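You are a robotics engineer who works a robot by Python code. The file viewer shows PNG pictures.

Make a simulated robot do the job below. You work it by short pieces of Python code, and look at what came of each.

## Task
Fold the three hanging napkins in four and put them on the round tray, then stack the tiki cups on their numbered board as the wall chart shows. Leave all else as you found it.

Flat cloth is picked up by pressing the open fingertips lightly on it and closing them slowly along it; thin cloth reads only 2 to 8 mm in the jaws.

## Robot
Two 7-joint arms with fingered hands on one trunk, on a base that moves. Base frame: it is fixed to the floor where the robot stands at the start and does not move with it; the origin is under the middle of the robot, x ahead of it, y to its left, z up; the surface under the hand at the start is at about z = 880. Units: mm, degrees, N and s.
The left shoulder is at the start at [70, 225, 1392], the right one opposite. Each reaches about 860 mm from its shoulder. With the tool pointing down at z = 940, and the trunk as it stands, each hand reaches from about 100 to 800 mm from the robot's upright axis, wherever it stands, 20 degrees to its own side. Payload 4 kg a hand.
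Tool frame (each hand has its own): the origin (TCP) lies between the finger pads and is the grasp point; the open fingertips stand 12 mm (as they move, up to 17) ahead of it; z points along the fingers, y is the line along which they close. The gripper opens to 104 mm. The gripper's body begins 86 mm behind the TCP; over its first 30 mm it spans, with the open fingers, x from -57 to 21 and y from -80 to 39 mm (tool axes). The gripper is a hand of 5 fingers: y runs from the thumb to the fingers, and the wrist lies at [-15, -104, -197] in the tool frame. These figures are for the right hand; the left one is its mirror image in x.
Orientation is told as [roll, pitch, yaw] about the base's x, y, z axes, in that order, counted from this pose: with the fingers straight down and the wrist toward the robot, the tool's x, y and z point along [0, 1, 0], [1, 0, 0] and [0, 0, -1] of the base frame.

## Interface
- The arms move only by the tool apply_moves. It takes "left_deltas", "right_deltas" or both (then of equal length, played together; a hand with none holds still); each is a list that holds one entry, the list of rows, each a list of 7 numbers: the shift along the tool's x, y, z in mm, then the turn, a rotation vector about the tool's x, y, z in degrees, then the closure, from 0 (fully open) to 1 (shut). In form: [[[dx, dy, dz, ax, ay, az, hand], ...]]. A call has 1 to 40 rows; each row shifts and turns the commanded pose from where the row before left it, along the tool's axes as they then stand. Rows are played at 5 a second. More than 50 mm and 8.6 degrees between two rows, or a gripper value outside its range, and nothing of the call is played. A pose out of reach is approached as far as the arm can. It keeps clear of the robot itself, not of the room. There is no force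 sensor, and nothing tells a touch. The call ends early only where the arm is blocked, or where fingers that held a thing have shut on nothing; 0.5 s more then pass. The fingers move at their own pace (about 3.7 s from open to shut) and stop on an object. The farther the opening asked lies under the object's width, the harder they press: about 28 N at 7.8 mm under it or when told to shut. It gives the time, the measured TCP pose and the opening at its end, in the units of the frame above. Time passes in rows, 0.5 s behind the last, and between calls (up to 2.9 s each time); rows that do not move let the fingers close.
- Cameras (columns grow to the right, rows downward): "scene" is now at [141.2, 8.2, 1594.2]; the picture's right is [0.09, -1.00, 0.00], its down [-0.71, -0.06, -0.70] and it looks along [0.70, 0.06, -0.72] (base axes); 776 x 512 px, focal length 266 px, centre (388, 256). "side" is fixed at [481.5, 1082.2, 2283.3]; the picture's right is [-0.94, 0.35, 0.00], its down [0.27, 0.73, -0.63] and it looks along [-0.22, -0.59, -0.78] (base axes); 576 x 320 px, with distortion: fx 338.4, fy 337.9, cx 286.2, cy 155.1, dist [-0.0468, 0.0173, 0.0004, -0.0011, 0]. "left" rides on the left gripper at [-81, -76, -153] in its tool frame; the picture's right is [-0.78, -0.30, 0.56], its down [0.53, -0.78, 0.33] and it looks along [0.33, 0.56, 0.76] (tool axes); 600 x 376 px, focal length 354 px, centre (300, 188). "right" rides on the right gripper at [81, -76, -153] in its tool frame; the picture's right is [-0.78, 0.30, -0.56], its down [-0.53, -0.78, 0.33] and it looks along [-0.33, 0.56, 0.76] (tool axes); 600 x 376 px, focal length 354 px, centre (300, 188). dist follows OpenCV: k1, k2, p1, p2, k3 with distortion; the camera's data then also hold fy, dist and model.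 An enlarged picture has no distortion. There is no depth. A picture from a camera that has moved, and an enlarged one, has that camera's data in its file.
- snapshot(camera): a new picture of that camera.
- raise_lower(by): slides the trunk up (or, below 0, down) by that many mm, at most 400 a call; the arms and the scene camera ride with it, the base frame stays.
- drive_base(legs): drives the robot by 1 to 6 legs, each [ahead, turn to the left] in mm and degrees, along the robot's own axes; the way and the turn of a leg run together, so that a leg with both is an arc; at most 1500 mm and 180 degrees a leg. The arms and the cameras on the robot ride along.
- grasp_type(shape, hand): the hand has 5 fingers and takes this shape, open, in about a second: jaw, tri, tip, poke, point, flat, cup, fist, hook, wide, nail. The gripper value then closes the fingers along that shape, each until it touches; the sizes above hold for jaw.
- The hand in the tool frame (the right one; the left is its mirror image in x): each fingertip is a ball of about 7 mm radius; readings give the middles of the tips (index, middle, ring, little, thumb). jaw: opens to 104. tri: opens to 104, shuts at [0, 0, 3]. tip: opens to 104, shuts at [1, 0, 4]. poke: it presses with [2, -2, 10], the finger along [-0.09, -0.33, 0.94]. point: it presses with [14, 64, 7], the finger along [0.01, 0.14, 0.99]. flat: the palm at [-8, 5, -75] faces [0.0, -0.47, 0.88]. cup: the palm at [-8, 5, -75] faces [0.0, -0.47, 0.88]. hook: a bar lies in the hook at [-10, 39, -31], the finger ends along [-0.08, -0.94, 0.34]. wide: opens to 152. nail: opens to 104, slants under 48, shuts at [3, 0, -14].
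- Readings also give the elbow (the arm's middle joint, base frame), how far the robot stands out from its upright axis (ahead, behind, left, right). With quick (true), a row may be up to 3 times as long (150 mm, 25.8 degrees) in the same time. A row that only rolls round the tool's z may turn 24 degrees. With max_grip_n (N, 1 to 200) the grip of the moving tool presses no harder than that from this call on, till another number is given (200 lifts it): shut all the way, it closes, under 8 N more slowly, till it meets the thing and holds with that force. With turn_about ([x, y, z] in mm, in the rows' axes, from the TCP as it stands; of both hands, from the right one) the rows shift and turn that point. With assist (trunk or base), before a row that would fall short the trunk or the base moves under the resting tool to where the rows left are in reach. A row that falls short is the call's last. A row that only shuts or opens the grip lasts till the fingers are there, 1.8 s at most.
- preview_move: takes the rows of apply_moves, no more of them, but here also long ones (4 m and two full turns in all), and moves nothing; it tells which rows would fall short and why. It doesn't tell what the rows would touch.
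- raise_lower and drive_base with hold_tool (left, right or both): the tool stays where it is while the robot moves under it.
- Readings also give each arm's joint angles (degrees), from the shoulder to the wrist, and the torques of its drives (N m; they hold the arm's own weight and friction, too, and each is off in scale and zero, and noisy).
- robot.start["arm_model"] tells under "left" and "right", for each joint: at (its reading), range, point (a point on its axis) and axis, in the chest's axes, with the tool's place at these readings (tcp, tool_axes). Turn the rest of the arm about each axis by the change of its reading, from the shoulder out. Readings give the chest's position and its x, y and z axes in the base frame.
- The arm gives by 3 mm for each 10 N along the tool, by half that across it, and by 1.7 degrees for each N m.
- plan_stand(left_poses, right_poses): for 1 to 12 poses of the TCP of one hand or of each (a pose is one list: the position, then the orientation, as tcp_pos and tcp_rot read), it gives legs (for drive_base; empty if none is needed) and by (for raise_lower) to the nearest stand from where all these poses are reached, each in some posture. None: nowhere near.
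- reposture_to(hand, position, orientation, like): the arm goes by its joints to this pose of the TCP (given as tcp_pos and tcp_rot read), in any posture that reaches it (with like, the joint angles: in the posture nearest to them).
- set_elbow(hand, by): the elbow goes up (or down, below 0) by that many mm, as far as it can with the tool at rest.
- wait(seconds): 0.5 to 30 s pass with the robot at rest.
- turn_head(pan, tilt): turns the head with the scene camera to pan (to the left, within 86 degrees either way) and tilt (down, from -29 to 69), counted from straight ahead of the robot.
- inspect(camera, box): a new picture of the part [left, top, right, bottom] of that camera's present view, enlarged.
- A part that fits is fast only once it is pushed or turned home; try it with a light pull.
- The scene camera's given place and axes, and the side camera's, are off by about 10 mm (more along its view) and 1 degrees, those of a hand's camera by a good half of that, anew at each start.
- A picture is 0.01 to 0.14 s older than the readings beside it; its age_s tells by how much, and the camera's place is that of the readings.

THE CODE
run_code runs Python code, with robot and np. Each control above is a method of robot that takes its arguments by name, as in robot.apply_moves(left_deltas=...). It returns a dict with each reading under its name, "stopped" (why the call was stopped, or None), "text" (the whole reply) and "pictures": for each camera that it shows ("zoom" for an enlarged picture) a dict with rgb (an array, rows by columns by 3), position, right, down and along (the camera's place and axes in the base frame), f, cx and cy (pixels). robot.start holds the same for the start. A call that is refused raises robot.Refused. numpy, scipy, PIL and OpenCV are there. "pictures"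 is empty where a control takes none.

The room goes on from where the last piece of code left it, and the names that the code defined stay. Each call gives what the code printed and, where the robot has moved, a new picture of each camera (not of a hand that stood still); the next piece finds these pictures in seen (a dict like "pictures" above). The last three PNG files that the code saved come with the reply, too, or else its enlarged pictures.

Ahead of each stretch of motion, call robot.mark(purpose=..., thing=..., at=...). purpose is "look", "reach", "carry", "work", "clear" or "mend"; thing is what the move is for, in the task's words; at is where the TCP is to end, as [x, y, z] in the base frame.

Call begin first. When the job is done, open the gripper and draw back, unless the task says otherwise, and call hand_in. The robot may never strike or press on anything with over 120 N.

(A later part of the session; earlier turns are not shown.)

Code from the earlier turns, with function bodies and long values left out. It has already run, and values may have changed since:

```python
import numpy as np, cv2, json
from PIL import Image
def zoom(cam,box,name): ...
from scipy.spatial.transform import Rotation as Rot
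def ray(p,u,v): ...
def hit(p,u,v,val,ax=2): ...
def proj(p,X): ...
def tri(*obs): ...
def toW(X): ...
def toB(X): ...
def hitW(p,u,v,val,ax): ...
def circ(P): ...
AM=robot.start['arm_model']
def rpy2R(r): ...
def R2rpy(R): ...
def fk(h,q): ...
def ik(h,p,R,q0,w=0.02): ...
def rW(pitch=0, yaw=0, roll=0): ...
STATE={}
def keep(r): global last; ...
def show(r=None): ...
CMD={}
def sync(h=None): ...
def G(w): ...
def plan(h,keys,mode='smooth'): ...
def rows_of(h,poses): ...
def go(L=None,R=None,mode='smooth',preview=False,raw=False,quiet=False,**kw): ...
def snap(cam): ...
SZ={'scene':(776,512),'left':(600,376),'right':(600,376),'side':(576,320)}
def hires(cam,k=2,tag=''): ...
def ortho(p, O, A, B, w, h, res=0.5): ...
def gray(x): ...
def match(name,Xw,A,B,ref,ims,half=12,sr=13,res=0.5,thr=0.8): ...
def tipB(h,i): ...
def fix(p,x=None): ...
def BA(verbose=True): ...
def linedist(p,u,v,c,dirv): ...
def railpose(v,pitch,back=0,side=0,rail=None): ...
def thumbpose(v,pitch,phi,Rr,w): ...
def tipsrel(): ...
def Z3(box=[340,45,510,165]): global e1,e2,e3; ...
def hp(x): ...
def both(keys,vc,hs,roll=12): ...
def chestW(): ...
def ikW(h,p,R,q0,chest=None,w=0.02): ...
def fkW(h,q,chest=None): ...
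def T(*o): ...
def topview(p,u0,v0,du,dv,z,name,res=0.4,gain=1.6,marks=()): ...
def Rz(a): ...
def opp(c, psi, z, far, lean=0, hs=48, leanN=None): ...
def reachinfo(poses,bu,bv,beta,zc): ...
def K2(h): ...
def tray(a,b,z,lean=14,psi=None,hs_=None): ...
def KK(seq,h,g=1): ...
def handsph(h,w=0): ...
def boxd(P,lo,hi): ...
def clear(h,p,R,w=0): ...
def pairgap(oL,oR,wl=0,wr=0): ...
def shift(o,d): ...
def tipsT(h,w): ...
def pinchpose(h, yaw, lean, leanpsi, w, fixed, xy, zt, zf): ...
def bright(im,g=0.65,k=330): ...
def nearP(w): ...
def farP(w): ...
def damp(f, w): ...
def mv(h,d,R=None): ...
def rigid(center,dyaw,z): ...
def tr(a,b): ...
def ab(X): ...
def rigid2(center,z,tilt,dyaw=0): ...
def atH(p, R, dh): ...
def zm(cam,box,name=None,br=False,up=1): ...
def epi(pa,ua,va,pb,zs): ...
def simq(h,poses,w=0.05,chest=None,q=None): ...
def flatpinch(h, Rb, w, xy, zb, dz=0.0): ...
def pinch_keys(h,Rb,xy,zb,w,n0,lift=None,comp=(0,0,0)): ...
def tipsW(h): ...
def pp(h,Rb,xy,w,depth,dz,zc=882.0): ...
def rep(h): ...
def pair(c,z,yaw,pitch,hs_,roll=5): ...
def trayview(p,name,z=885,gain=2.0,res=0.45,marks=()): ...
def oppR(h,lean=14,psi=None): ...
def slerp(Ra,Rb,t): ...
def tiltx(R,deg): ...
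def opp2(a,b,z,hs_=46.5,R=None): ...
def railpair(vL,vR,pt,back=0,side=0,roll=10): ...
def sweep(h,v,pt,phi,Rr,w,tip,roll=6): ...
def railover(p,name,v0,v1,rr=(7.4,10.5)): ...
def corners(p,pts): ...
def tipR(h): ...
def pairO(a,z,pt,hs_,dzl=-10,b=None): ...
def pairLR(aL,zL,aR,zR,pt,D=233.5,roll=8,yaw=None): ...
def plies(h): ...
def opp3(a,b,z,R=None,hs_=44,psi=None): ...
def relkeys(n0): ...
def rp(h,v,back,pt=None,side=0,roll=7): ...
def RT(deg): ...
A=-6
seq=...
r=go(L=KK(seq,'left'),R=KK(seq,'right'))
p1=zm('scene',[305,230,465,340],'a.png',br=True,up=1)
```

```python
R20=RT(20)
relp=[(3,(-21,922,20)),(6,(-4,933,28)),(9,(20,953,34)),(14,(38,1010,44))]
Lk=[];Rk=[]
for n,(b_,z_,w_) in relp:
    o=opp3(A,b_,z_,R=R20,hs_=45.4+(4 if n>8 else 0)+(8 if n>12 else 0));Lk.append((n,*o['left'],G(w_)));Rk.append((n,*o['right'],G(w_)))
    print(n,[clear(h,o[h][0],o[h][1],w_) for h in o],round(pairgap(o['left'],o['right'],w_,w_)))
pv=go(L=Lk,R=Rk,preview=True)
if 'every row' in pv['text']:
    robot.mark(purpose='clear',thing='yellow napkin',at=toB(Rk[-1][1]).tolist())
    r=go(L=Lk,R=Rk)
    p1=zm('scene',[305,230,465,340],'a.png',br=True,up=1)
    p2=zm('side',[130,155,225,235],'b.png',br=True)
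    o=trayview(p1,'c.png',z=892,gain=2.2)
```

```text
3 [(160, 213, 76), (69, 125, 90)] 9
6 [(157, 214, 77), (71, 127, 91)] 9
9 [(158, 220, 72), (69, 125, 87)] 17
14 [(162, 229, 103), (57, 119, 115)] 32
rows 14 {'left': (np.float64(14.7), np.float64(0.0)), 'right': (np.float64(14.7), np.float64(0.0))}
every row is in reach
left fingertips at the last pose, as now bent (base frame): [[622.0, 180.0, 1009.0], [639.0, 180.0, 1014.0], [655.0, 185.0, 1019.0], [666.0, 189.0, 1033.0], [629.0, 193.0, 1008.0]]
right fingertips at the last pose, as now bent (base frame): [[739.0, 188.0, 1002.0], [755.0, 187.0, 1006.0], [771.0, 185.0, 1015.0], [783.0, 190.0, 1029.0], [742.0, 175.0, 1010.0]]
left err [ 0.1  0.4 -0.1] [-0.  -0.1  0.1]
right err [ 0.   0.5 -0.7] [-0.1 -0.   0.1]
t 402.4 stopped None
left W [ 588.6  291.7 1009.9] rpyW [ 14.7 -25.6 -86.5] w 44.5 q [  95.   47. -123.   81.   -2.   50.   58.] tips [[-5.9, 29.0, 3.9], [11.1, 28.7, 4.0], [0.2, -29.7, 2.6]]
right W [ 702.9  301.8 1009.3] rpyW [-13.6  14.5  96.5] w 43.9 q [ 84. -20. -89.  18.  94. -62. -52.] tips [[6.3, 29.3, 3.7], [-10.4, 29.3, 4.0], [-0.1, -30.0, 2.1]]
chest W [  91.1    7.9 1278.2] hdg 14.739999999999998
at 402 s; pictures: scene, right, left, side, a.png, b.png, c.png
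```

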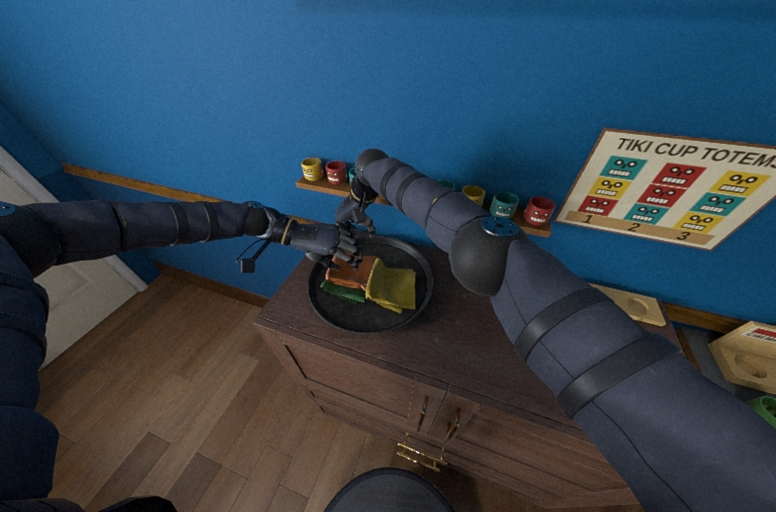

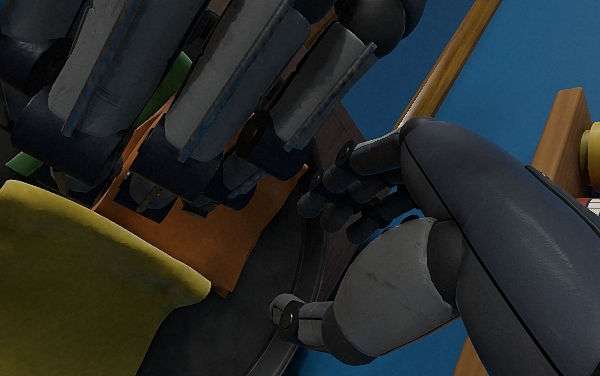

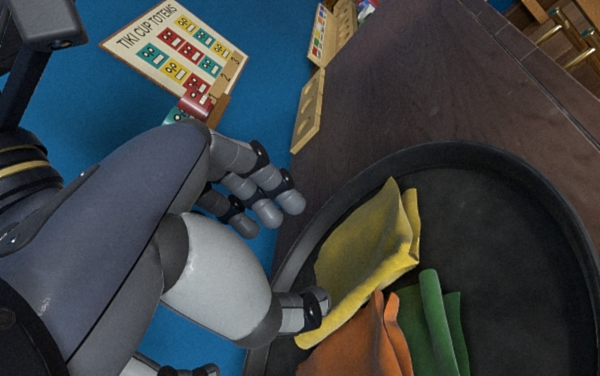

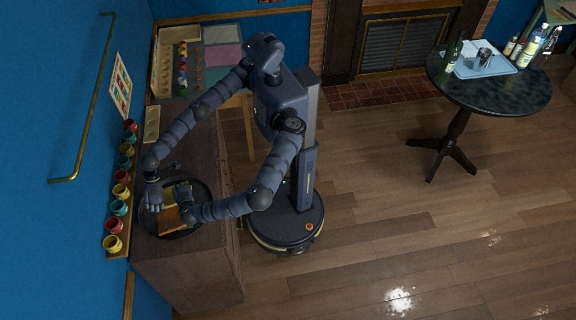

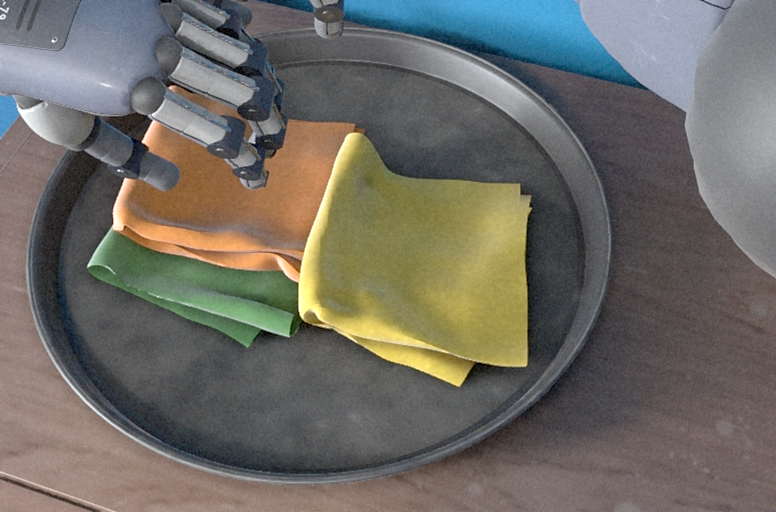

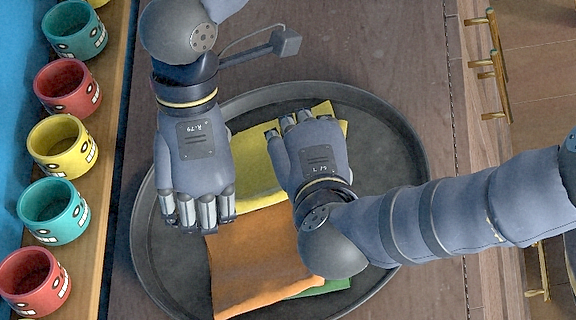

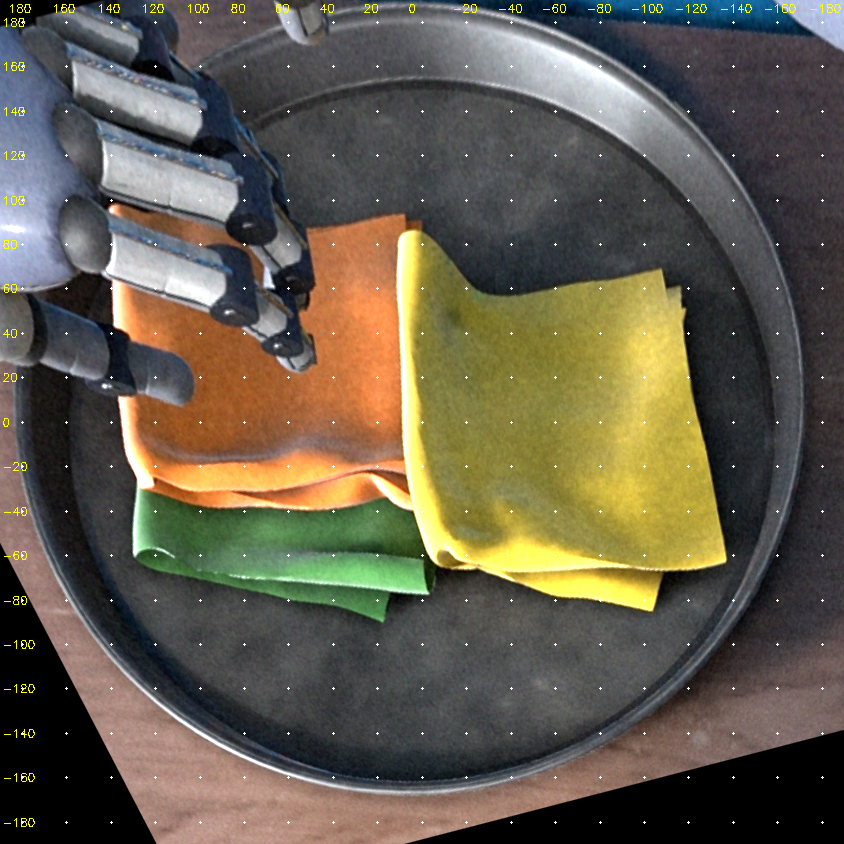

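```python
am=robot.start['arm_model']['left'];print({k:am[k] for k in am})
pc=zm('scene',[295,150,360,195],'a.png',br=True)
pc2=zm('scene',[485,185,560,235],'b.png',br=True)
pc3=zm('scene',[570,120,776,260],'c.png',br=True)
```

```text
{'at': [87.3, 69.88, -60.67, 139.63, 75.3, -94.15, 65.84], 'range': [[-66.0, 170.0], [-23.0, 147.0], [-147.0, 147.0], [2.0, 144.0], [-164.0, 164.0], [-115.0, 115.0], [-172.0, 172.0]], 'point': [[69.8, 155.0, 0.1], [69.8, 225.0, 0.1], [103.8, 317.9, -1.5], [200.0, 528.8, 3.8], [245.3, 446.2, 40.6], [304.9, 254.4, 104.8], [338.0, 254.4, 60.8]], 'axis': [[0.0, -1.0, 0.0], [0.047, 0.0, 0.9989], [-0.3436, -0.939, 0.0161], [0.4185, -0.1685, -0.8924], [-0.2827, 0.9097, -0.3043], [-0.7287, -0.41, -0.5486], [-0.6017, 0.0008, 0.7987]], 'slides': [False, False, False, False, False, False, False], 'tcp': [409.3, 239.2, -92.5], 'tool_axes': [[-0.0001, 1.0, -0.001], [1.0, 0.0001, -0.0001], [-0.0001, -0.001, -1.0]]}
at 402 s; pictures: a.png, b.png, c.png
```

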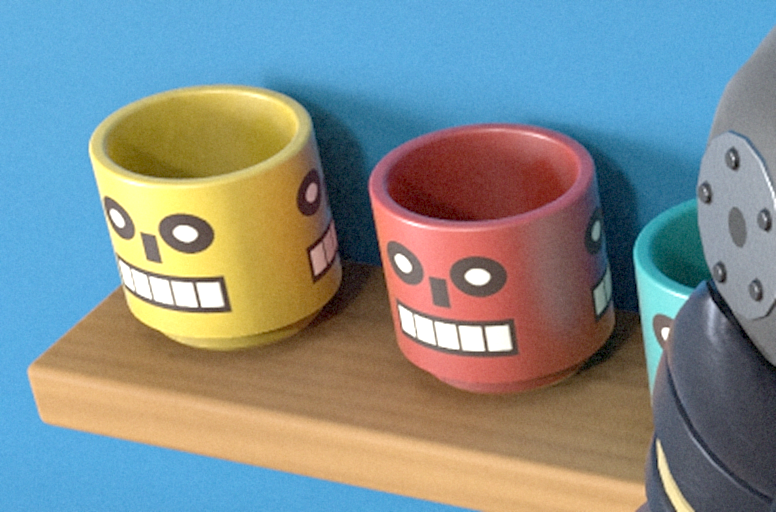

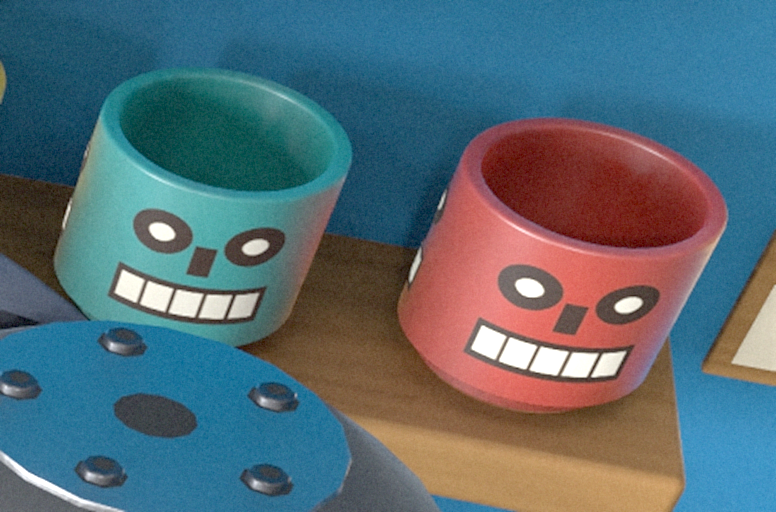

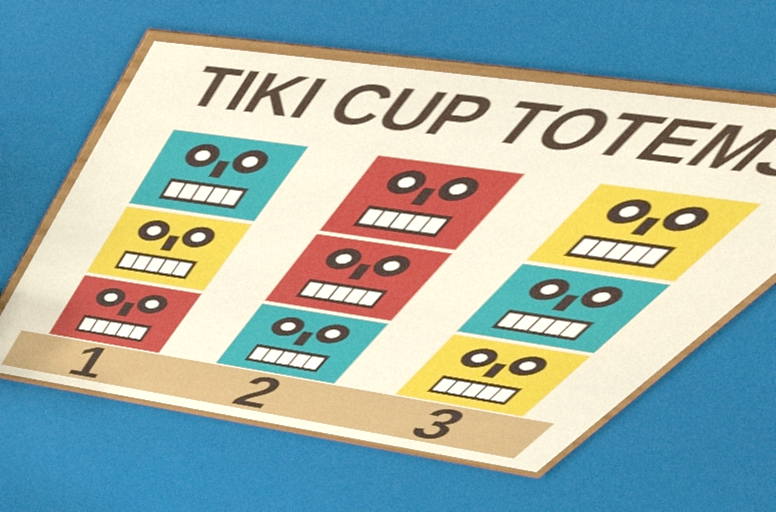

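```python
CUP0=[('yellow',506),('red',431),('teal',352),('yellow',277),('red',203),('teal',121),('yellow',48),('teal',-26),('red',-107)]
def zat(cam,XW,half,ref=None):
    p=ref or robot.snapshot(camera=cam)['pictures'][cam];p['cam']=cam
    q=fix(p);uv=proj(q,toB(np.array(XW,float)));W_,H_=SZ[cam]
    hx=half*W_/H_
    l=float(np.clip(uv[0]-hx,0,W_-2*hx));t=float(np.clip(uv[1]-half,0,H_-2*half))
    return zm(cam,[l,t,l+2*hx,t+2*half])
refS=robot.snapshot(camera='scene')['pictures']['scene'];refD=robot.snapshot(camera='side')['pictures']['side']
CP={}
for i,(c,v) in enumerate(CUP0):
    CP[i]=[zat('scene',[830,v,1110],26,refS),zat('side',[830,v,1110],16,refD)]
    print(i,[round(p['f']) for p in CP[i]])
Image.fromarray(np.vstack([np.hstack([CP[3*j+i][1]['rgb'][:,128:448] for i in range(3)]) for j in range(3)])).save('a.png')
Image.fromarray(np.vstack([np.hstack([cv2.resize(CP[3*j+i][0]['rgb'][:,132:644],(340,340)) for i in range(3)]) for j in range(3)])).save('b.png')
print(last['text'][-1500:])
```

```text
0 [2622, 3269]
1 [2622, 3274]
2 [2622, 3283]
3 [2622, 3288]
4 [2622, 3293]
5 [2622, 3298]
6 [2622, 3298]
7 [2619, 3302]
8 [2622, 3298]
clock: 402.4
left_tcp_pos: [629.0, 189.5, 1009.9]
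left_tcp_rot: [14.7, -25.6, -96.1]
left_grip_width: 44.5
left_shape: jaw
left_fingertips: [[-5.9, 29.0, 3.9], [11.1, 28.7, 4.0], [28.1, 29.1, 0.7], [42.0, 30.8, -11.3], [0.2, -29.7, 2.6]]
left_joint angles: [94.8, 46.6, -123.3, 80.9, -2.1, 50.4, 58.1]
left_joint torques: [16.27, -0.96, 6.17, -0.7, 0.67, 0.39, -0.03]
left_elbow: [358.0, 472.0, 1287.0]
right_tcp_pos: [743.4, 180.4, 1009.3]
right_tcp_rot: [-13.6, 14.5, 86.9]
right_grip_width: 43.9
right_shape: jaw
right_fingertips: [[6.3, 29.3, 3.7], [-10.4, 29.3, 4.0], [-27.8, 29.7, 0.2], [-43.6, 31.1, -11.7], [-0.1, -30.0, 2.1]]
right_joint angles: [84.4, -20.1, -89.2, 17.7, 94.5, -61.6, -52.4]
right_joint torques: [17.96, -1.16, 3.21, 0.99, 0.37, 0.42, 0.13]
right_elbow: [469.0, -66.0, 1249.0]
left joints allow a turn about the tool's z of: [360.0, -220.0]
right joints allow a turn about the tool's z of: [80.0, 0.0]
trunk travel left (down, up): [-772.0, 168.0]
robot x, y, heading: [91.1, -9.9, 4.8]
stands out: [720.0, 270.0, 530.0, 310.0]
chest position: [91.1, -7.4, 1278.2]
chest axes: [[0.996, 0.0896, -0.0004], [-0.0896, 0.996, 0.0], [0.0004, 0.0, 1.0]]
head pan, tilt: [5.1, 45.7]
at 402 s; pictures: a.png, b.png
```

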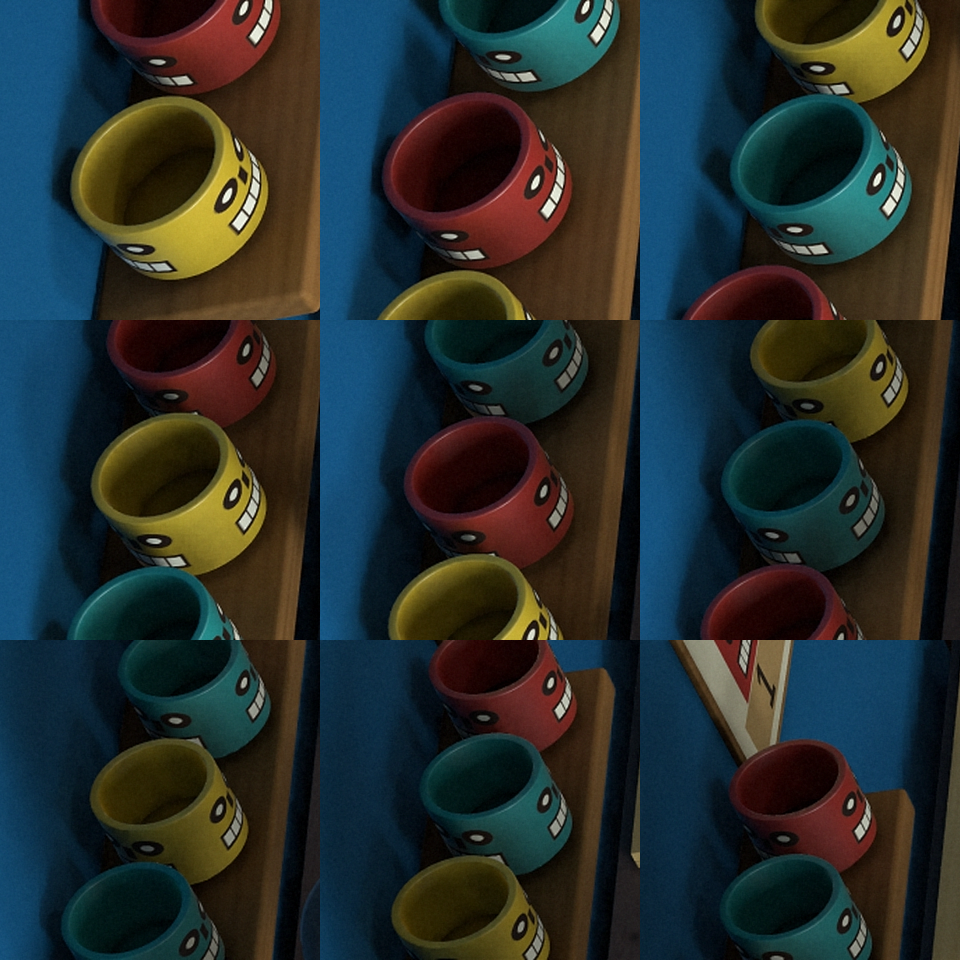

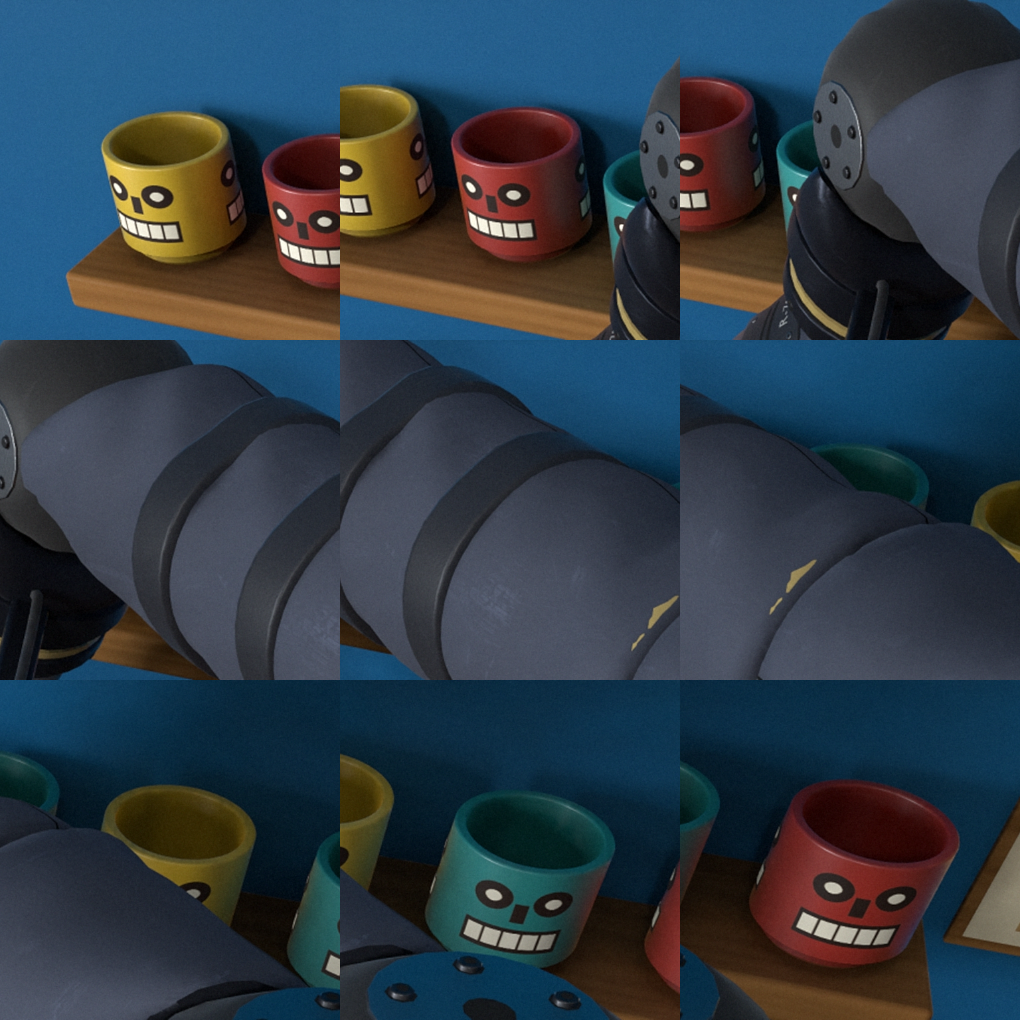

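```python
from scipy.optimize import least_squares
from scipy.ndimage import map_coordinates,gaussian_filter
SH=dict(Ro=29.,Ri=24.,Hb=48.,Rf=23.,H=57.)
def cupcurves(camW,x,sh,sets='ABCD'):
    # x: rim centre (3), tilt about u and v in degrees. returns lists of (set, points, tangents)
    Rm=Rot.from_rotvec(np.radians([x[3],x[4],0])).as_matrix();c=np.array(x[:3]);e=Rm.T@(camW-c)
    az=np.arctan2(e[1],e[0]);d=np.hypot(e[0],e[1]);out=[]
    def arc(R,z,a0,a1,n,nm):
        t=az+np.linspace(a0,a1,n);P=np.c_[R*np.cos(t),R*np.sin(t),np.full(n,z)];Tn=np.c_[-np.sin(t),np.cos(t),np.zeros(n)]
        out.append((nm,c+P@Rm.T,Tn@Rm.T))
    s=np.arccos(min(0.999,sh['Ro']/max(d,1e-3)))
    if 'A' in sets: arc(sh['Ro']-0.45,-0.45,s+0.05,2*np.pi-s-0.05,40,'A')
    if 'B' in sets: arc(sh['Ri']+0.45,-0.45,-1.25,1.25,30,'B')
    if 'F' in sets: arc(sh['Ri']+0.45,-0.45,1.9,2*np.pi-1.9,24,'F')
    if 'C' in sets:
        for sg in (1,-1):
            t=az+sg*s;z=np.linspace(-4,-sh['Hb']+4,14)
            P=np.c_[np.full(14,sh['Ro']*np.cos(t)),np.full(14,sh['Ro']*np.sin(t)),z];out.append(('C',c+P@Rm.T,np.tile(Rm[:,2],(14,1))))
    if 'D' in sets: arc(sh['Ro']-0.45,-sh['Hb']+0.45,-s+0.1,s-0.1,30,'D')
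    if 'E' in sets: arc(sh['Rf']-0.45,-sh['H']+0.45,-0.7,0.7,16,'E')
    return out
def prepimg(p):
    if 'lg' not in p:
        im=np.sqrt(p['rgb'].astype(float)+4);p['lg']=gaussian_filter(im,(1.1,1.1,0))
    return p['lg']
def edgefind(p,q,P,Tn,rng):
    uv=proj(q,toB(P));u2=proj(q,toB(P+Tn*0.2));t=u2-uv;t/=np.linalg.norm(t,axis=1)[:,None]+1e-9;n=np.c_[-t[:,1],t[:,0]]
    im=prepimg(p);s=np.arange(-rng,rng+0.01,0.5);prof=0
    for k in (-2,0,2):
        pts=uv[:,None,:]+s[None,:,None]*n[:,None,:]+k*t[:,None,:]-0.5
        prof=prof+np.stack([map_coordinates(im[...,ch],[pts[...,1],pts[...,0]],order=1,mode='nearest') for ch in range(3)],-1)/3
    g=np.linalg.norm(np.gradient(prof,axis=1),axis=2)*2;g=g*np.exp(-0.5*(s/(rng*1.0))**2)[None,:]
    k=g.argmax(1);H_,W_=im.shape[:2]
    ok=(k>0)&(k<len(s)-1)&(uv[:,0]>3)&(uv[:,0]<W_-3)&(uv[:,1]>3)&(uv[:,1]<H_-3)
    kk=np.clip(k,1,len(s)-2);ii=np.arange(len(k));a,b,c=g[ii,kk-1],g[ii,kk],g[ii,kk+1];off=0.5*(a-c)/np.minimum(a-2*b+c,-1e-9)*0.5
    E=uv+n*(s[kk]+np.clip(off,-.5,.5))[:,None];w=np.clip(b/0.35,0,1)*ok
    return E,n,w
def fitcup(pics,x0,free=(0,1,2),shfree=(),sets='ABCD',sh=None,rngs=(4,2.5,1.5,1.0,0.7),occ=None,prior=None):
    sh=dict(sh or SH);x=np.array(list(x0)+[0,0][:5-len(x0)],float);qs=[p if p.get('fixed') else fix(p) for p in pics]
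    setl=sets if isinstance(sets,list) else [sets]*len(pics)
    for rg in rngs:
        obs=[]
        for p,q,st in zip(pics,qs,setl):
            cw=toW(q['position']);mmpx=np.linalg.norm(cw-x[:3])/q['f'];o=[]
            for nm,P,Tn in cupcurves(cw,x,sh,st):
                E,n,w=edgefind(p,q,P,Tn,max(3,rg/mmpx))
                if occ is not None: w=w*occ(p,q,P,E)
                o.append((E,n,w))
            obs.append((q,cw,mmpx,st,o))
        def res(y):
            xx=x.copy();xx[list(free)]=y[:len(free)];ss=dict(sh)
            for k,v in zip(shfree,y[len(free):]): ss[k]=v
            r=[]
            for q,cw,mmpx,st,o in obs:
                for (nm,P,Tn),(E,n,w) in zip(cupcurves(cw,xx,ss,st),o):
                    r.append(((proj(q,toB(P))-E)*n).sum(1)*w*mmpx)
            if prior is not None: r.append(prior(xx))
            return np.concatenate(r)
        y0=np.r_[x[list(free)],[sh[k] for k in shfree]]
        s=least_squares(res,y0,loss='cauchy',f_scale=max(0.2,rg*0.25))
        x[list(free)]=s.x[:len(free)]
        for k,v in zip(shfree,s.x[len(free):]): sh[k]=float(v)
    r=np.abs(res(s.x));r=r[r>0]
    return x,sh,(round(float(np.median(r)),2),round(float((r<0.3).mean()),2),len(r))
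def drawcup(p,x,sh=None,sets='ABCDEF',gain=1.6,im=None,col=(255,255,255)):
    q=p if p.get('fixed') else fix(p);im=np.clip(p['rgb'].astype(float)*gain,0,255).astype(np.uint8).copy() if im is None else im
    x=np.array(list(x)+[0,0][:5-len(x)],float)
    for nm,P,Tn in cupcurves(toW(q['position']),x,sh or SH,sets):
        for u_,v_ in proj(q,toB(P)):
            if abs(u_)<5000 and abs(v_)<5000: cv2.circle(im,(int(u_*8-4),int(v_*8-4)),8,col,-1,cv2.LINE_AA,3)
    return im
# start values from rim centres picked by eye
for i,(sx,sy),(dx,dy) in [(0,(167,140),(148,163)),(1,(516-340,136),(458-320,160)),(8,(875-680,815-680),(786-640,779-640))]:
    X,e=T((CP[i][0],132+sx*512/340,sy*512/340),(CP[i][1],128+dx,dy));print(i,X,e)
    x,sh,q=fitcup(CP[i],X,shfree=('Ro','Ri','Hb'));print(x,sh,q)
    if i in (0,8): Image.fromarray(np.vstack([drawcup(CP[i][0],x,sh)[:,100:676],drawcup(CP[i][1],x,sh)])).save('a.png' if i==0 else 'b.png')
```

```text
0 [ 833.1  509.4 1119.5] [3.0, 3.0]
[ 832.   510.2 1122.3    0.     0. ] {'Ro': 28.23757176603595, 'Ri': 25.107142962956054, 'Hb': 50.49620643760333, 'Rf': 23.0, 'H': 57.0} (0.2, 0.61, 244)
1 [ 837.7  432.8 1119.2] [3.2, 3.2]
[ 835.3  433.7 1121.7    0.     0. ] {'Ro': 28.089740213797363, 'Ri': 24.647954835237904, 'Hb': 46.06227476971263, 'Rf': 23.0, 'H': 57.0} (0.23, 0.62, 251)
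8 [ 833.3 -110.1 1123.2] [0.5, 0.5]
[ 833.  -111.2 1121.2    0.     0. ] {'Ro': 28.235048115660096, 'Ri': 23.472847253087686, 'Hb': 42.849902237293584, 'Rf': 23.0, 'H': 57.0} (0.1, 0.86, 256)
at 402 s; pictures: a.png, b.png
```

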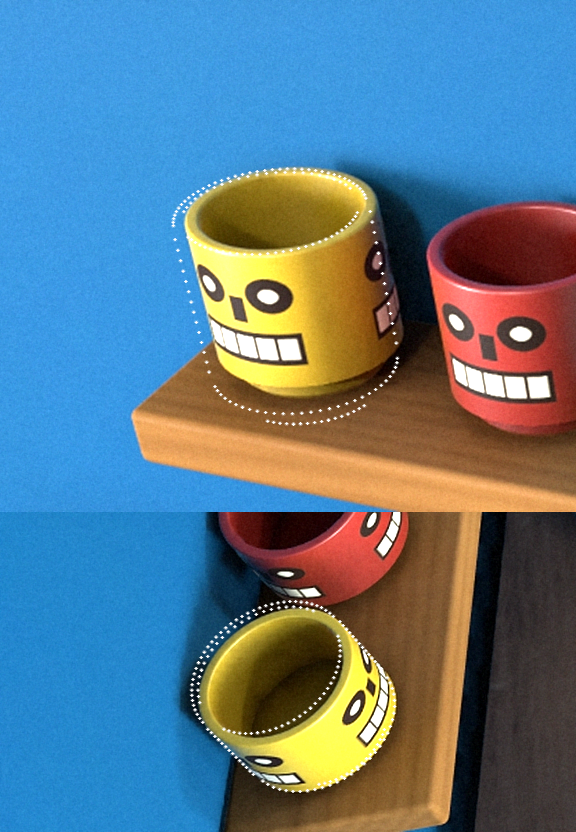

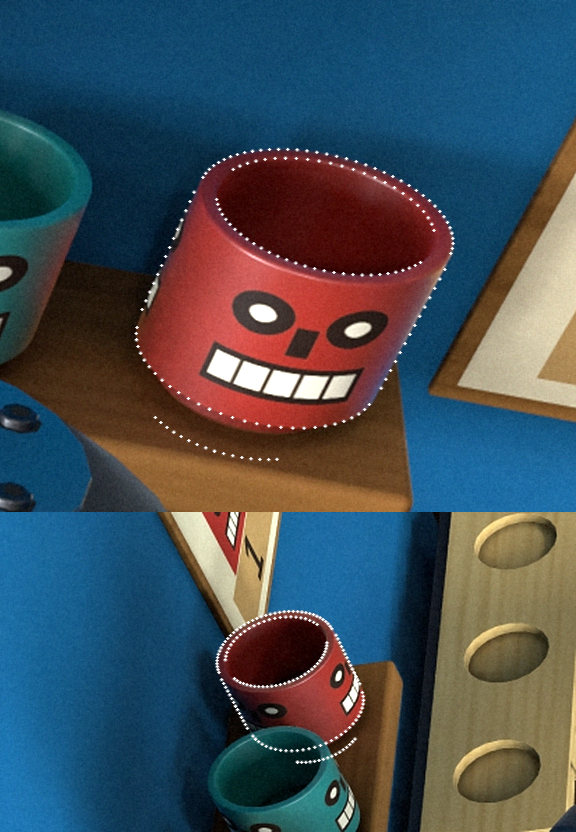

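```python
SH=dict(Ro=28.2,Ri=23.5,Hb=43.,Rf=22.5,H=51.)
for i,x0 in [(0,[836,508,1121]),(1,[837,432,1121]),(7,[833,-28,1121]),(8,[833,-111,1121])]:
    x,sh,q=fitcup(CP[i][:1],x0,free=(0,1,2),sets='ABCD');print(i,x,q)
    x,sh,q=fitcup(CP[i][:1],x0,free=(0,1),shfree=('Ro','Ri','Hb'),sets='ABCD');print('   ',x,{k:round(v,1) for k,v in sh.items()},q)
def RC(th,psi):
    t=np.radians(th);M=np.array([[-np.cos(t),0,np.sin(t)],[0,1,0],[-np.sin(t),0,-np.cos(t)]]);return Rz(psi)@M
```

```text
0 [ 838.6  511.2 1119.7    0.     0. ] (0.06, 0.97, 128)
    [ 836.2  509.4 1121.     0.     0. ] {'Ro': 28.1, 'Ri': 23.4, 'Hb': 42.7, 'Rf': 22.5, 'H': 51.0} (0.05, 0.97, 128)
1 [ 842.2  432.6 1120.     0.     0. ] (0.07, 0.97, 128)
    [ 840.4  431.5 1121.     0.     0. ] {'Ro': 28.2, 'Ri': 23.4, 'Hb': 42.8, 'Rf': 22.5, 'H': 51.0} (0.07, 0.98, 128)
7 [ 863.4  -30.4 1101.2    0.     0. ] (0.13, 0.77, 118)
    [ 827.7  -27.6 1121.     0.     0. ] {'Ro': 28.4, 'Ri': 23.2, 'Hb': 34.2, 'Rf': 22.5, 'H': 51.0} (0.14, 0.76, 121)
8 [ 833.9 -111.4 1120.6    0.     0. ] (0.06, 0.98, 128)
    [ 833.3 -111.3 1121.     0.     0. ] {'Ro': 28.2, 'Ri': 23.6, 'Hb': 42.9, 'Rf': 22.5, 'H': 51.0} (0.05, 0.98, 128)
at 402 s; pictures: none, as the robot has not moved
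```

```python
def elbows(h,p,R,chest,seeds):
    out=[]
    for s in seeds:
        q,e=ikW(h,p,R,s,chest,0.003)
        if e<1.5: out.append(q)
    return out
rg=np.array(AM['left']['range'])
def margin(q): return float(np.minimum(q-rg[:,0],rg[:,1]-q).min())
def bestq(p,R,chest,q0,wm=1.0):
    # posture near q0 that keeps off the limits
    c,Rc=chest;pp_=Rc.T@(np.array(p)-c);RR=Rc.T@R;mid=rg.mean(1);half=(rg[:,1]-rg[:,0])/2
    def f(q):
        P,Rr,_=fk('left',q)
        return np.r_[P-pp_,Rot.from_matrix(Rr@RR.T).as_rotvec()*200,0.002*(q-q0),0.5*wm*((q-mid)/half)**3]
    s=least_squares(f,np.clip(q0,rg[:,0]+1.1,rg[:,1]-1.1),bounds=(rg[:,0]+1,rg[:,1]-1));return s.x,np.linalg.norm(s.fun[:6])
seed=np.array([60,20,-40,80,40,-60,20.])
for hd,zc,th in [(-70,1276,35),(-80,1276,35),(-80,1350,35),(-90,1276,35)]:
    ch=(np.array([90.7,7.8,zc]),Rz(hd));print('heading',hd,zc,th);q=seed
    for nm,p in [('3a',(804,-425,926)),('1a',(804,-234,926)),('1c',(804,-234,1030)),('c8',(834,-111,1109)),('c6',(835,48,1109)),('c4',(835,203,1109)),('c2',(838,352,1109)),('c1',(841,432,1109))]:
        q,e=bestq(p,RC(th,-20),ch,q);el=ch[0]+ch[1]@fk('left',q)[2][3]
        print('  ',nm,q.round(0),round(e,1),'m',round(margin(q)),'elbow',el.round(0))
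```

```text
heading -70 1276 35
   3a [ 56.  10.   9.  31. -51. -88. 141.] 0.0 m 27 elbow [ 480. -222. 1111.]
   1a [ 27.   1.  36.  88. -59. -85. 107.] 0.0 m 24 elbow [ 400. -129.  990.]
   1c [ 39.  -2.  40.  96. -67. -89.  91.] 0.0 m 21 elbow [ 401. -186. 1028.]
   c8 [ 51.   1.  56. 110. -68. -81.  62.] 0.0 m 24 elbow [ 438. -219. 1076.]
   c6 [ 63.  11.  80. 120. -56. -69.  29.] 0.0 m 24 elbow [ 499. -224. 1135.]
   c4 [ 82.  35.  93. 115. -46. -62.  -6.] 0.0 m 29 elbow [ 606. -153. 1239.]
   c2 [103.  61.  87.  97. -48. -58. -24.] 0.0 m 47 elbow [ 654.   -8. 1310.]
   c1 [109.  75.  80.  82. -50. -58. -22.] 0.0 m 57 elbow [ 652.   71. 1301.]
heading -80 1276 35
   3a [ 47.  11.  34.  50. -65. -86. 128.] 0.0 m 29 elbow [ 442. -250. 1068.]
   1a [ 27.   2.  53.  94. -60. -79. 100.] 0.0 m 25 elbow [ 377. -173.  987.]
   1c [ 41.   0.  57. 103. -70. -81.  83.] 0.0 m 23 elbow [ 381. -241. 1035.]
   c8 [ 59.   8.  73. 114. -69. -71.  52.] 0.0 m 30 elbow [ 436. -287. 1113.]
   c6 [ 72.  25.  90. 119. -54. -63.  16.] 0.0 m 25 elbow [ 528. -266. 1184.]
   c4 [ 97.  52.  90. 111. -47. -56. -18.] 0.0 m 33 elbow [ 626. -156. 1299.]
   c2 [107.  78.  79.  90. -48. -60. -21.] 0.0 m 54 elbow [ 654.  -11. 1295.]
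   c1 [107.  93.  74.  73. -47. -61. -15.] 0.0 m 54 elbow [ 642.   70. 1271.]
heading -80 1350 35
   3a [ 46.  17.  22.  33. -54. -81. 143.] 0.0 m 29 elbow [ 469. -237. 1145.]
   1a [ 19.   4.  50.  84. -56. -76. 113.] 0.0 m 27 elbow [ 383. -135. 1045.]
   1c [ 30.   1.  55.  97. -63. -80.  95.] 0.0 m 24 elbow [ 377. -192. 1072.]
   c8 [ 43.   6.  74. 111. -59. -73.  63.] 0.0 m 29 elbow [ 416. -236. 1116.]
   c6 [ 47.  19.  96. 117. -41. -68.  31.] 0.0 m 27 elbow [ 489. -219. 1142.]
   c4 [ 90.  54. 106. 109. -35. -51. -26.] 0.0 m 35 elbow [ 630. -147. 1345.]
   c2 [111.  81.  89.  88. -42. -51. -33.] 0.0 m 56 elbow [ 654.    5. 1363.]
   c1 [113.  95.  81.  70. -44. -52. -25.] 0.0 m 52 elbow [ 639.   79. 1335.]
heading -90 1276 35
   3a [ 42.  15.  50.  61. -70. -82. 120.] 0.0 m 33 elbow [ 413. -282. 1049.]
   1a [ 30.   4.  72.  98. -61. -72.  91.] 0.0 m 27 elbow [ 357. -230.  995.]
   1c [ 48.   5.  75. 107. -71. -71.  74.] 0.0 m 28 elbow [ 366. -307. 1060.]
   c8 [ 65.  20.  84. 115. -67. -63.  42.] 0.0 m 29 elbow [ 447. -339. 1151.]
   c6 [ 84.  43.  94. 117. -53. -55.   2.] 0.0 m 27 elbow [ 554. -290. 1251.]
   c4 [105.  69.  83. 105. -48. -56. -20.] 0.0 m 39 elbow [ 631. -156. 1303.]
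   c2 [106.  96.  75.  80. -46. -62. -15.] 0.0 m 51 elbow [ 642.  -11. 1267.]
   c1 [102. 112.  73.  60. -44. -61.  -8.] 0.0 m 35 elbow [ 616.   75. 1252.]
at 402 s; pictures: none, as the robot has not moved
```

```python
def RP(th,psi):
    t=np.radians(th);M=np.array([[np.cos(t),0,np.sin(t)],[0,-1,0],[np.sin(t),0,-np.cos(t)]]);return Rz(psi)@M
print(np.abs(RP(40,20)-rW(0,-70,40)).max())
seed=np.array([90,30,-90,60,30,-30,40.])
for hd,zc,th,ps in [(-50,1276,40,18),(-50,1200,40,18),(-55,1220,40,18),(-45,1220,40,18),(-50,1220,50,18)]:
    ch=(np.array([90.7,7.8,zc]),Rz(hd));print('heading',hd,zc,th);q=seed
    for nm,p in [('3a',(804,-425,926)),('1a',(804,-234,926)),('1c',(804,-234,1030)),('c8',(834,-111,1109)),('c6',(835,48,1109)),('c4',(835,203,1109)),('c2',(838,352,1109)),('c0',(838,511,1109))]:
        q,e=bestq(p,RP(th,ps),ch,q);el=ch[0]+ch[1]@fk('left',q)[2][3]
        print('  ',nm,q.round(0),round(e,1),'m',round(margin(q)),'elbow',el.round(0))
```

```text
2.7755575615628914e-16
heading -50 1276 40
   3a [ 67.  18. -77.  43.  23. -46.  13.] 0.0 m 41 elbow [ 562.  -76. 1157.]
   1a [ 49.  52. -65.  89.  17. -55.  18.] 0.0 m 55 elbow [ 609.  131. 1142.]
   1c [ 59.  57. -63.  97.  28. -65.  10.] 0.0 m 47 elbow [ 623.  138. 1183.]
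   c8 [ 60.  79. -57. 107.  45. -60.   1.] 0.0 m 37 elbow [ 601.  249. 1246.]
   c6 [ 57. 108. -66. 113.  59. -35.  -7.] 0.0 m 31 elbow [ 510.  355. 1329.]
   c4 [ 81. 124. -88. 105.  94. -31. -55.] 0.0 m 23 elbow [ 419.  409. 1304.]
   c2 [108. 130. -91.  84. 104. -55. -89.] 0.0 m 17 elbow [ 390.  413. 1215.]
   c0 [ 116.  119.  -78.   41.  102.  -79. -119.] 0.0 m 28 elbow [ 451.  391. 1217.]
heading -50 1200 40
   3a [ 74.  22. -77.  52.  29. -55.  10.] 0.0 m 45 elbow [ 584.  -62. 1116.]
   1a [ 59.  57. -68.  96.  26. -61.  14.] 0.0 m 48 elbow [ 623.  137. 1106.]
   1c [ 72.  59. -68.  99.  37. -70.   8.] 0.0 m 45 elbow [ 633.  136. 1151.]
   c8 [ 77.  78. -63. 106.  54. -68.  -6.] 0.0 m 38 elbow [ 606.  240. 1190.]
   c6 [ 74. 106. -65. 112.  72. -51. -21.] 0.0 m 32 elbow [ 510.  359. 1230.]
   c4 [ 94. 122. -79. 104.  91. -52. -54.] 0.0 m 25 elbow [ 427.  407. 1192.]
   c2 [109. 126. -79.  83.  99. -68. -83.] 0.0 m 21 elbow [ 411.  408. 1147.]
   c0 [ 103.  115.  -61.   38.  100.  -84. -115.] 0.0 m 31 elbow [ 462.  391. 1181.]
heading -55 1220 40
   3a [ 70.  31. -77.  59.  27. -55.  14.] 0.0 m 54 elbow [ 600.  -60. 1126.]
   1a [ 54.  64. -67.  99.  24. -59.  19.] 0.0 m 45 elbow [ 629.  135. 1132.]
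   1c [ 66.  67. -64. 103.  36. -68.  10.] 0.0 m 41 elbow [ 636.  138. 1168.]
   c8 [ 65.  88. -56. 110.  54. -63.  -3.] 0.0 m 34 elbow [ 601.  245. 1219.]
   c6 [ 75. 116. -71. 114.  72. -45. -20.] 0.0 m 30 elbow [ 497.  353. 1260.]
   c4 [100. 130. -83. 104.  90. -53. -58.] 0.0 m 17 elbow [ 421.  391. 1187.]
   c2 [114. 132. -78.  82.  96. -72. -86.] 0.0 m 15 elbow [ 416.  384. 1139.]
   c0 [ 103.  119.  -57.   32.   96.  -86. -121.] 0.0 m 28 elbow [ 476.  367. 1198.]
heading -45 1220 40
   3a [ 73.  11. -78.  40.  28. -48.   7.] 0.0 m 34 elbow [ 553.  -74. 1130.]
   1a [ 59.  47. -68.  90.  23. -60.  11.] 0.0 m 54 elbow [ 608.  135. 1103.]
   1c [ 71.  50. -68.  94.  34. -68.   6.] 0.0 m 47 elbow [ 622.  135. 1153.]
   c8 [ 77.  70. -65. 103.  51. -67.  -5.] 0.0 m 41 elbow [ 605.  242. 1198.]
   c6 [ 68.  98. -61. 111.  67. -50. -18.] 0.0 m 33 elbow [ 517.  366. 1239.]
   c4 [ 83. 116. -78. 104.  92. -43. -51.] 0.0 m 31 elbow [ 426.  422. 1239.]
   c2 [104. 122. -85.  85. 103. -59. -82.] 0.0 m 25 elbow [ 398.  431. 1184.]
   c0 [ 109.  113.  -74.   44.  104.  -79. -113.] 0.0 m 34 elbow [ 444.  413. 1188.]
heading -50 1220 50
   3a [ 70.  20. -78.  52.  14. -56.  15.] 0.0 m 43 elbow [ 572.  -70. 1115.]
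   1a [ 53.  53. -67.  96.  10. -64.  17.] 0.0 m 48 elbow [ 614.  129. 1100.]
   1c [ 65.  57. -66. 102.  22. -72.   9.] 0.0 m 42 elbow [ 628.  131. 1143.]
   c8 [ 68.  79. -60. 112.  39. -66.  -1.] 0.0 m 32 elbow [ 604.  245. 1199.]
   c6 [ 66. 109. -67. 119.  51. -42.  -7.] 0.0 m 25 elbow [ 500.  364. 1264.]
   c4 [ 86. 127. -84. 111.  82. -34. -49.] 0.0 m 20 elbow [ 401.  416. 1236.]
   c2 [112. 133. -85.  91.  97. -56. -88.] 0.0 m 14 elbow [ 379.  412. 1143.]
   c0 [ 117.  124.  -71.   52.   99.  -76. -118.] 0.0 m 23 elbow [ 429.  398. 1150.]
at 402 s; pictures: none, as the robot has not moved
```

```python
oL=(CMD['left']['p'],CMD['left']['R']);oR=(CMD['right']['p'],CMD['right']['R'])
print(pairgap(oL,oR,104,44))
robot.mark(purpose='reach',thing='red tiki cup',at=toB(np.array([834,-111,1109.])).tolist())
r=keep(robot.grasp_type(shape='tri',hand='left'));CMD['left']['g']=0.0
print(r['stopped'],STATE['left']['w'],STATE['left']['tips'])
p=robot.snapshot(camera='left')['pictures']['left'];Image.fromarray(bright(p['rgb'])).save('a.png')
p1=zm('scene',[255,200,385,290],'b.png',br=True)
```

```text
32
None 103.0 [[ -7.8  55.1   4.6]
 [  9.   59.3   4.5]
 [ 24.6  -8.  -51.4]
 [ 36.6  -7.5 -59. ]
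 [ -0.1 -59.    2.8]]
at 403 s; pictures: scene, left, side, a.png, b.png
```

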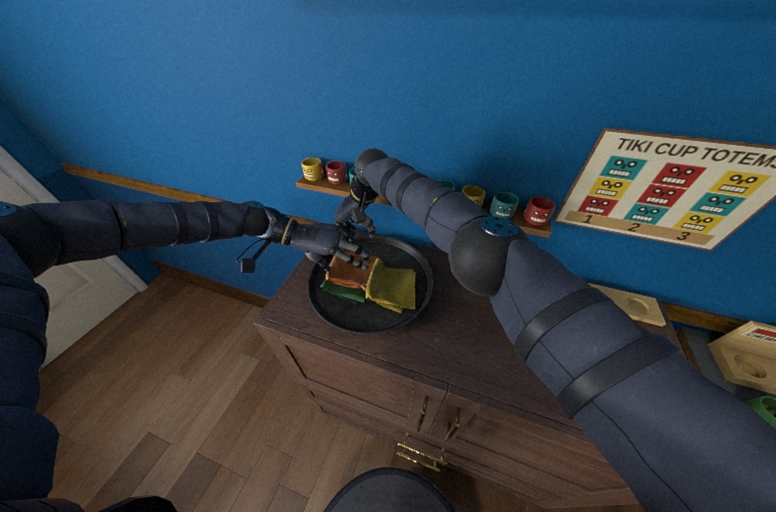

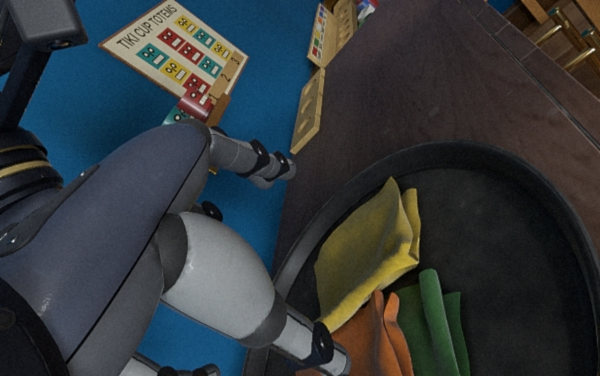

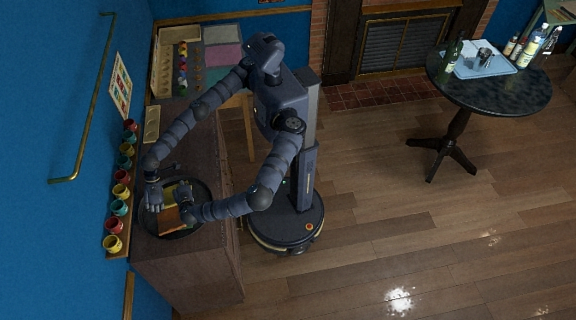

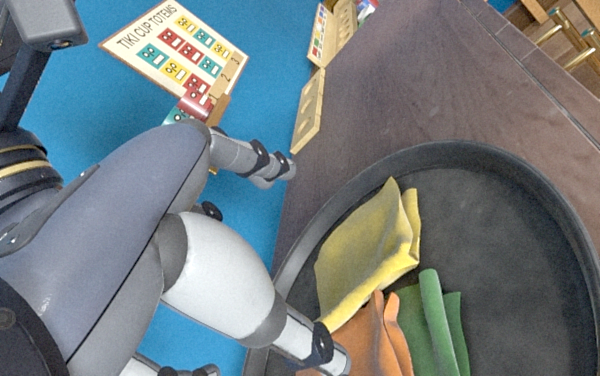

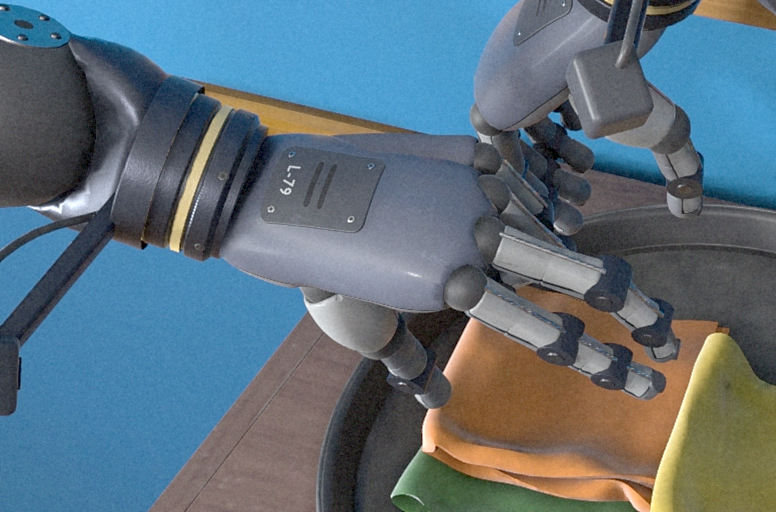

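```python
TH,PS=48,18
RG=RP(TH,PS)
Rr0=CMD['right']['R'];Rl0=CMD['left']['R'];Rpark=rW(0,15,0)
Rk=[(4,(700,255,1045),slerp(Rr0,Rpark,0.12),G(50)),(11,(665,70,1060),slerp(Rr0,Rpark,0.5),G(70)),(21,(565,-147,1030),Rpark,G(80))]
Lk=[(5,(588,290,1062),slerp(Rl0,RG,0.15),G(95)),(13,(615,200,1140),slerp(Rl0,RG,0.6),G(78)),(21,(665,70,1190),RG,G(68))]
pl=plan('left',Lk);pr=plan('right',Rk)
for i in range(0,21,2): print(i,round(pairgap(pl[i][:2],pr[i][:2],104*(1-pl[i][2]),104*(1-pr[i][2]))),clear('left',*pl[i][:2],90),clear('right',*pr[i][:2],60))
print(simq('left',pl)[::4]);print(simq('right',pr)[::4])
pv=go(L=Lk,R=Rk,preview=True)
```

```text
0 33 (160, 228, 93) (56, 119, 120)
2 31 (161, 229, 114) (49, 117, 147)
4 27 (162, 230, 138) (47, 115, 163)
6 23 (160, 228, 163) (47, 115, 154)
8 40 (154, 222, 192) (51, 119, 146)
10 55 (148, 214, 222) (58, 126, 139)
12 73 (144, 206, 234) (73, 141, 142)
14 94 (135, 194, 242) (95, 163, 160)
16 118 (125, 179, 254) (121, 189, 191)
18 120 (117, 166, 268) (144, 212, 223)
20 112 (111, 157, 276) (160, 226, 244)
[[  96.   47. -124.   82.   -3.   49.   59.    0.]
 [ 105.   50. -126.   91.   -7.   42.   64.    0.]
 [ 117.   48. -131.  102.  -11.   26.   72.    0.]
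 [ 129.   35. -138.  110.  -11.    7.   80.    0.]
 [ 138.   13. -142.  110.   -2.   -9.   87.    0.]
 [ 144.   -5. -143.  105.    8.  -14.   91.    0.]]
[[ 85. -15. -90.  28.  93. -61. -45.   0.]
 [ 90.   4. -94.  59.  87. -59. -17.   0.]
 [ 93.  26. -96.  90.  74. -58.  15.   0.]
 [ 93.  46. -97. 112.  63. -62.  40.   0.]
 [ 90.  66. -98. 131.  51. -66.  61.   0.]
 [ 87.  79. -99. 140.  45. -67.  70.   0.]]
rows 21 {'left': (np.float64(22.8), np.float64(2.9)), 'right': (np.float64(30.8), np.float64(5.2))}
every row is in reach
left fingertips at the last pose, as now bent (base frame): [[673.0, -96.0, 1182.0], [685.0, -98.0, 1194.0], [644.0, -36.0, 1244.0], [647.0, -36.0, 1256.0], [660.0, 17.0, 1189.0]]
right fingertips at the last pose, as now bent (base frame): [[561.0, -230.0, 1026.0], [563.0, -247.0, 1026.0], [565.0, -264.0, 1030.0], [568.0, -278.0, 1042.0], [503.0, -241.0, 1027.0]]
at 403 s; pictures: scene, side
```

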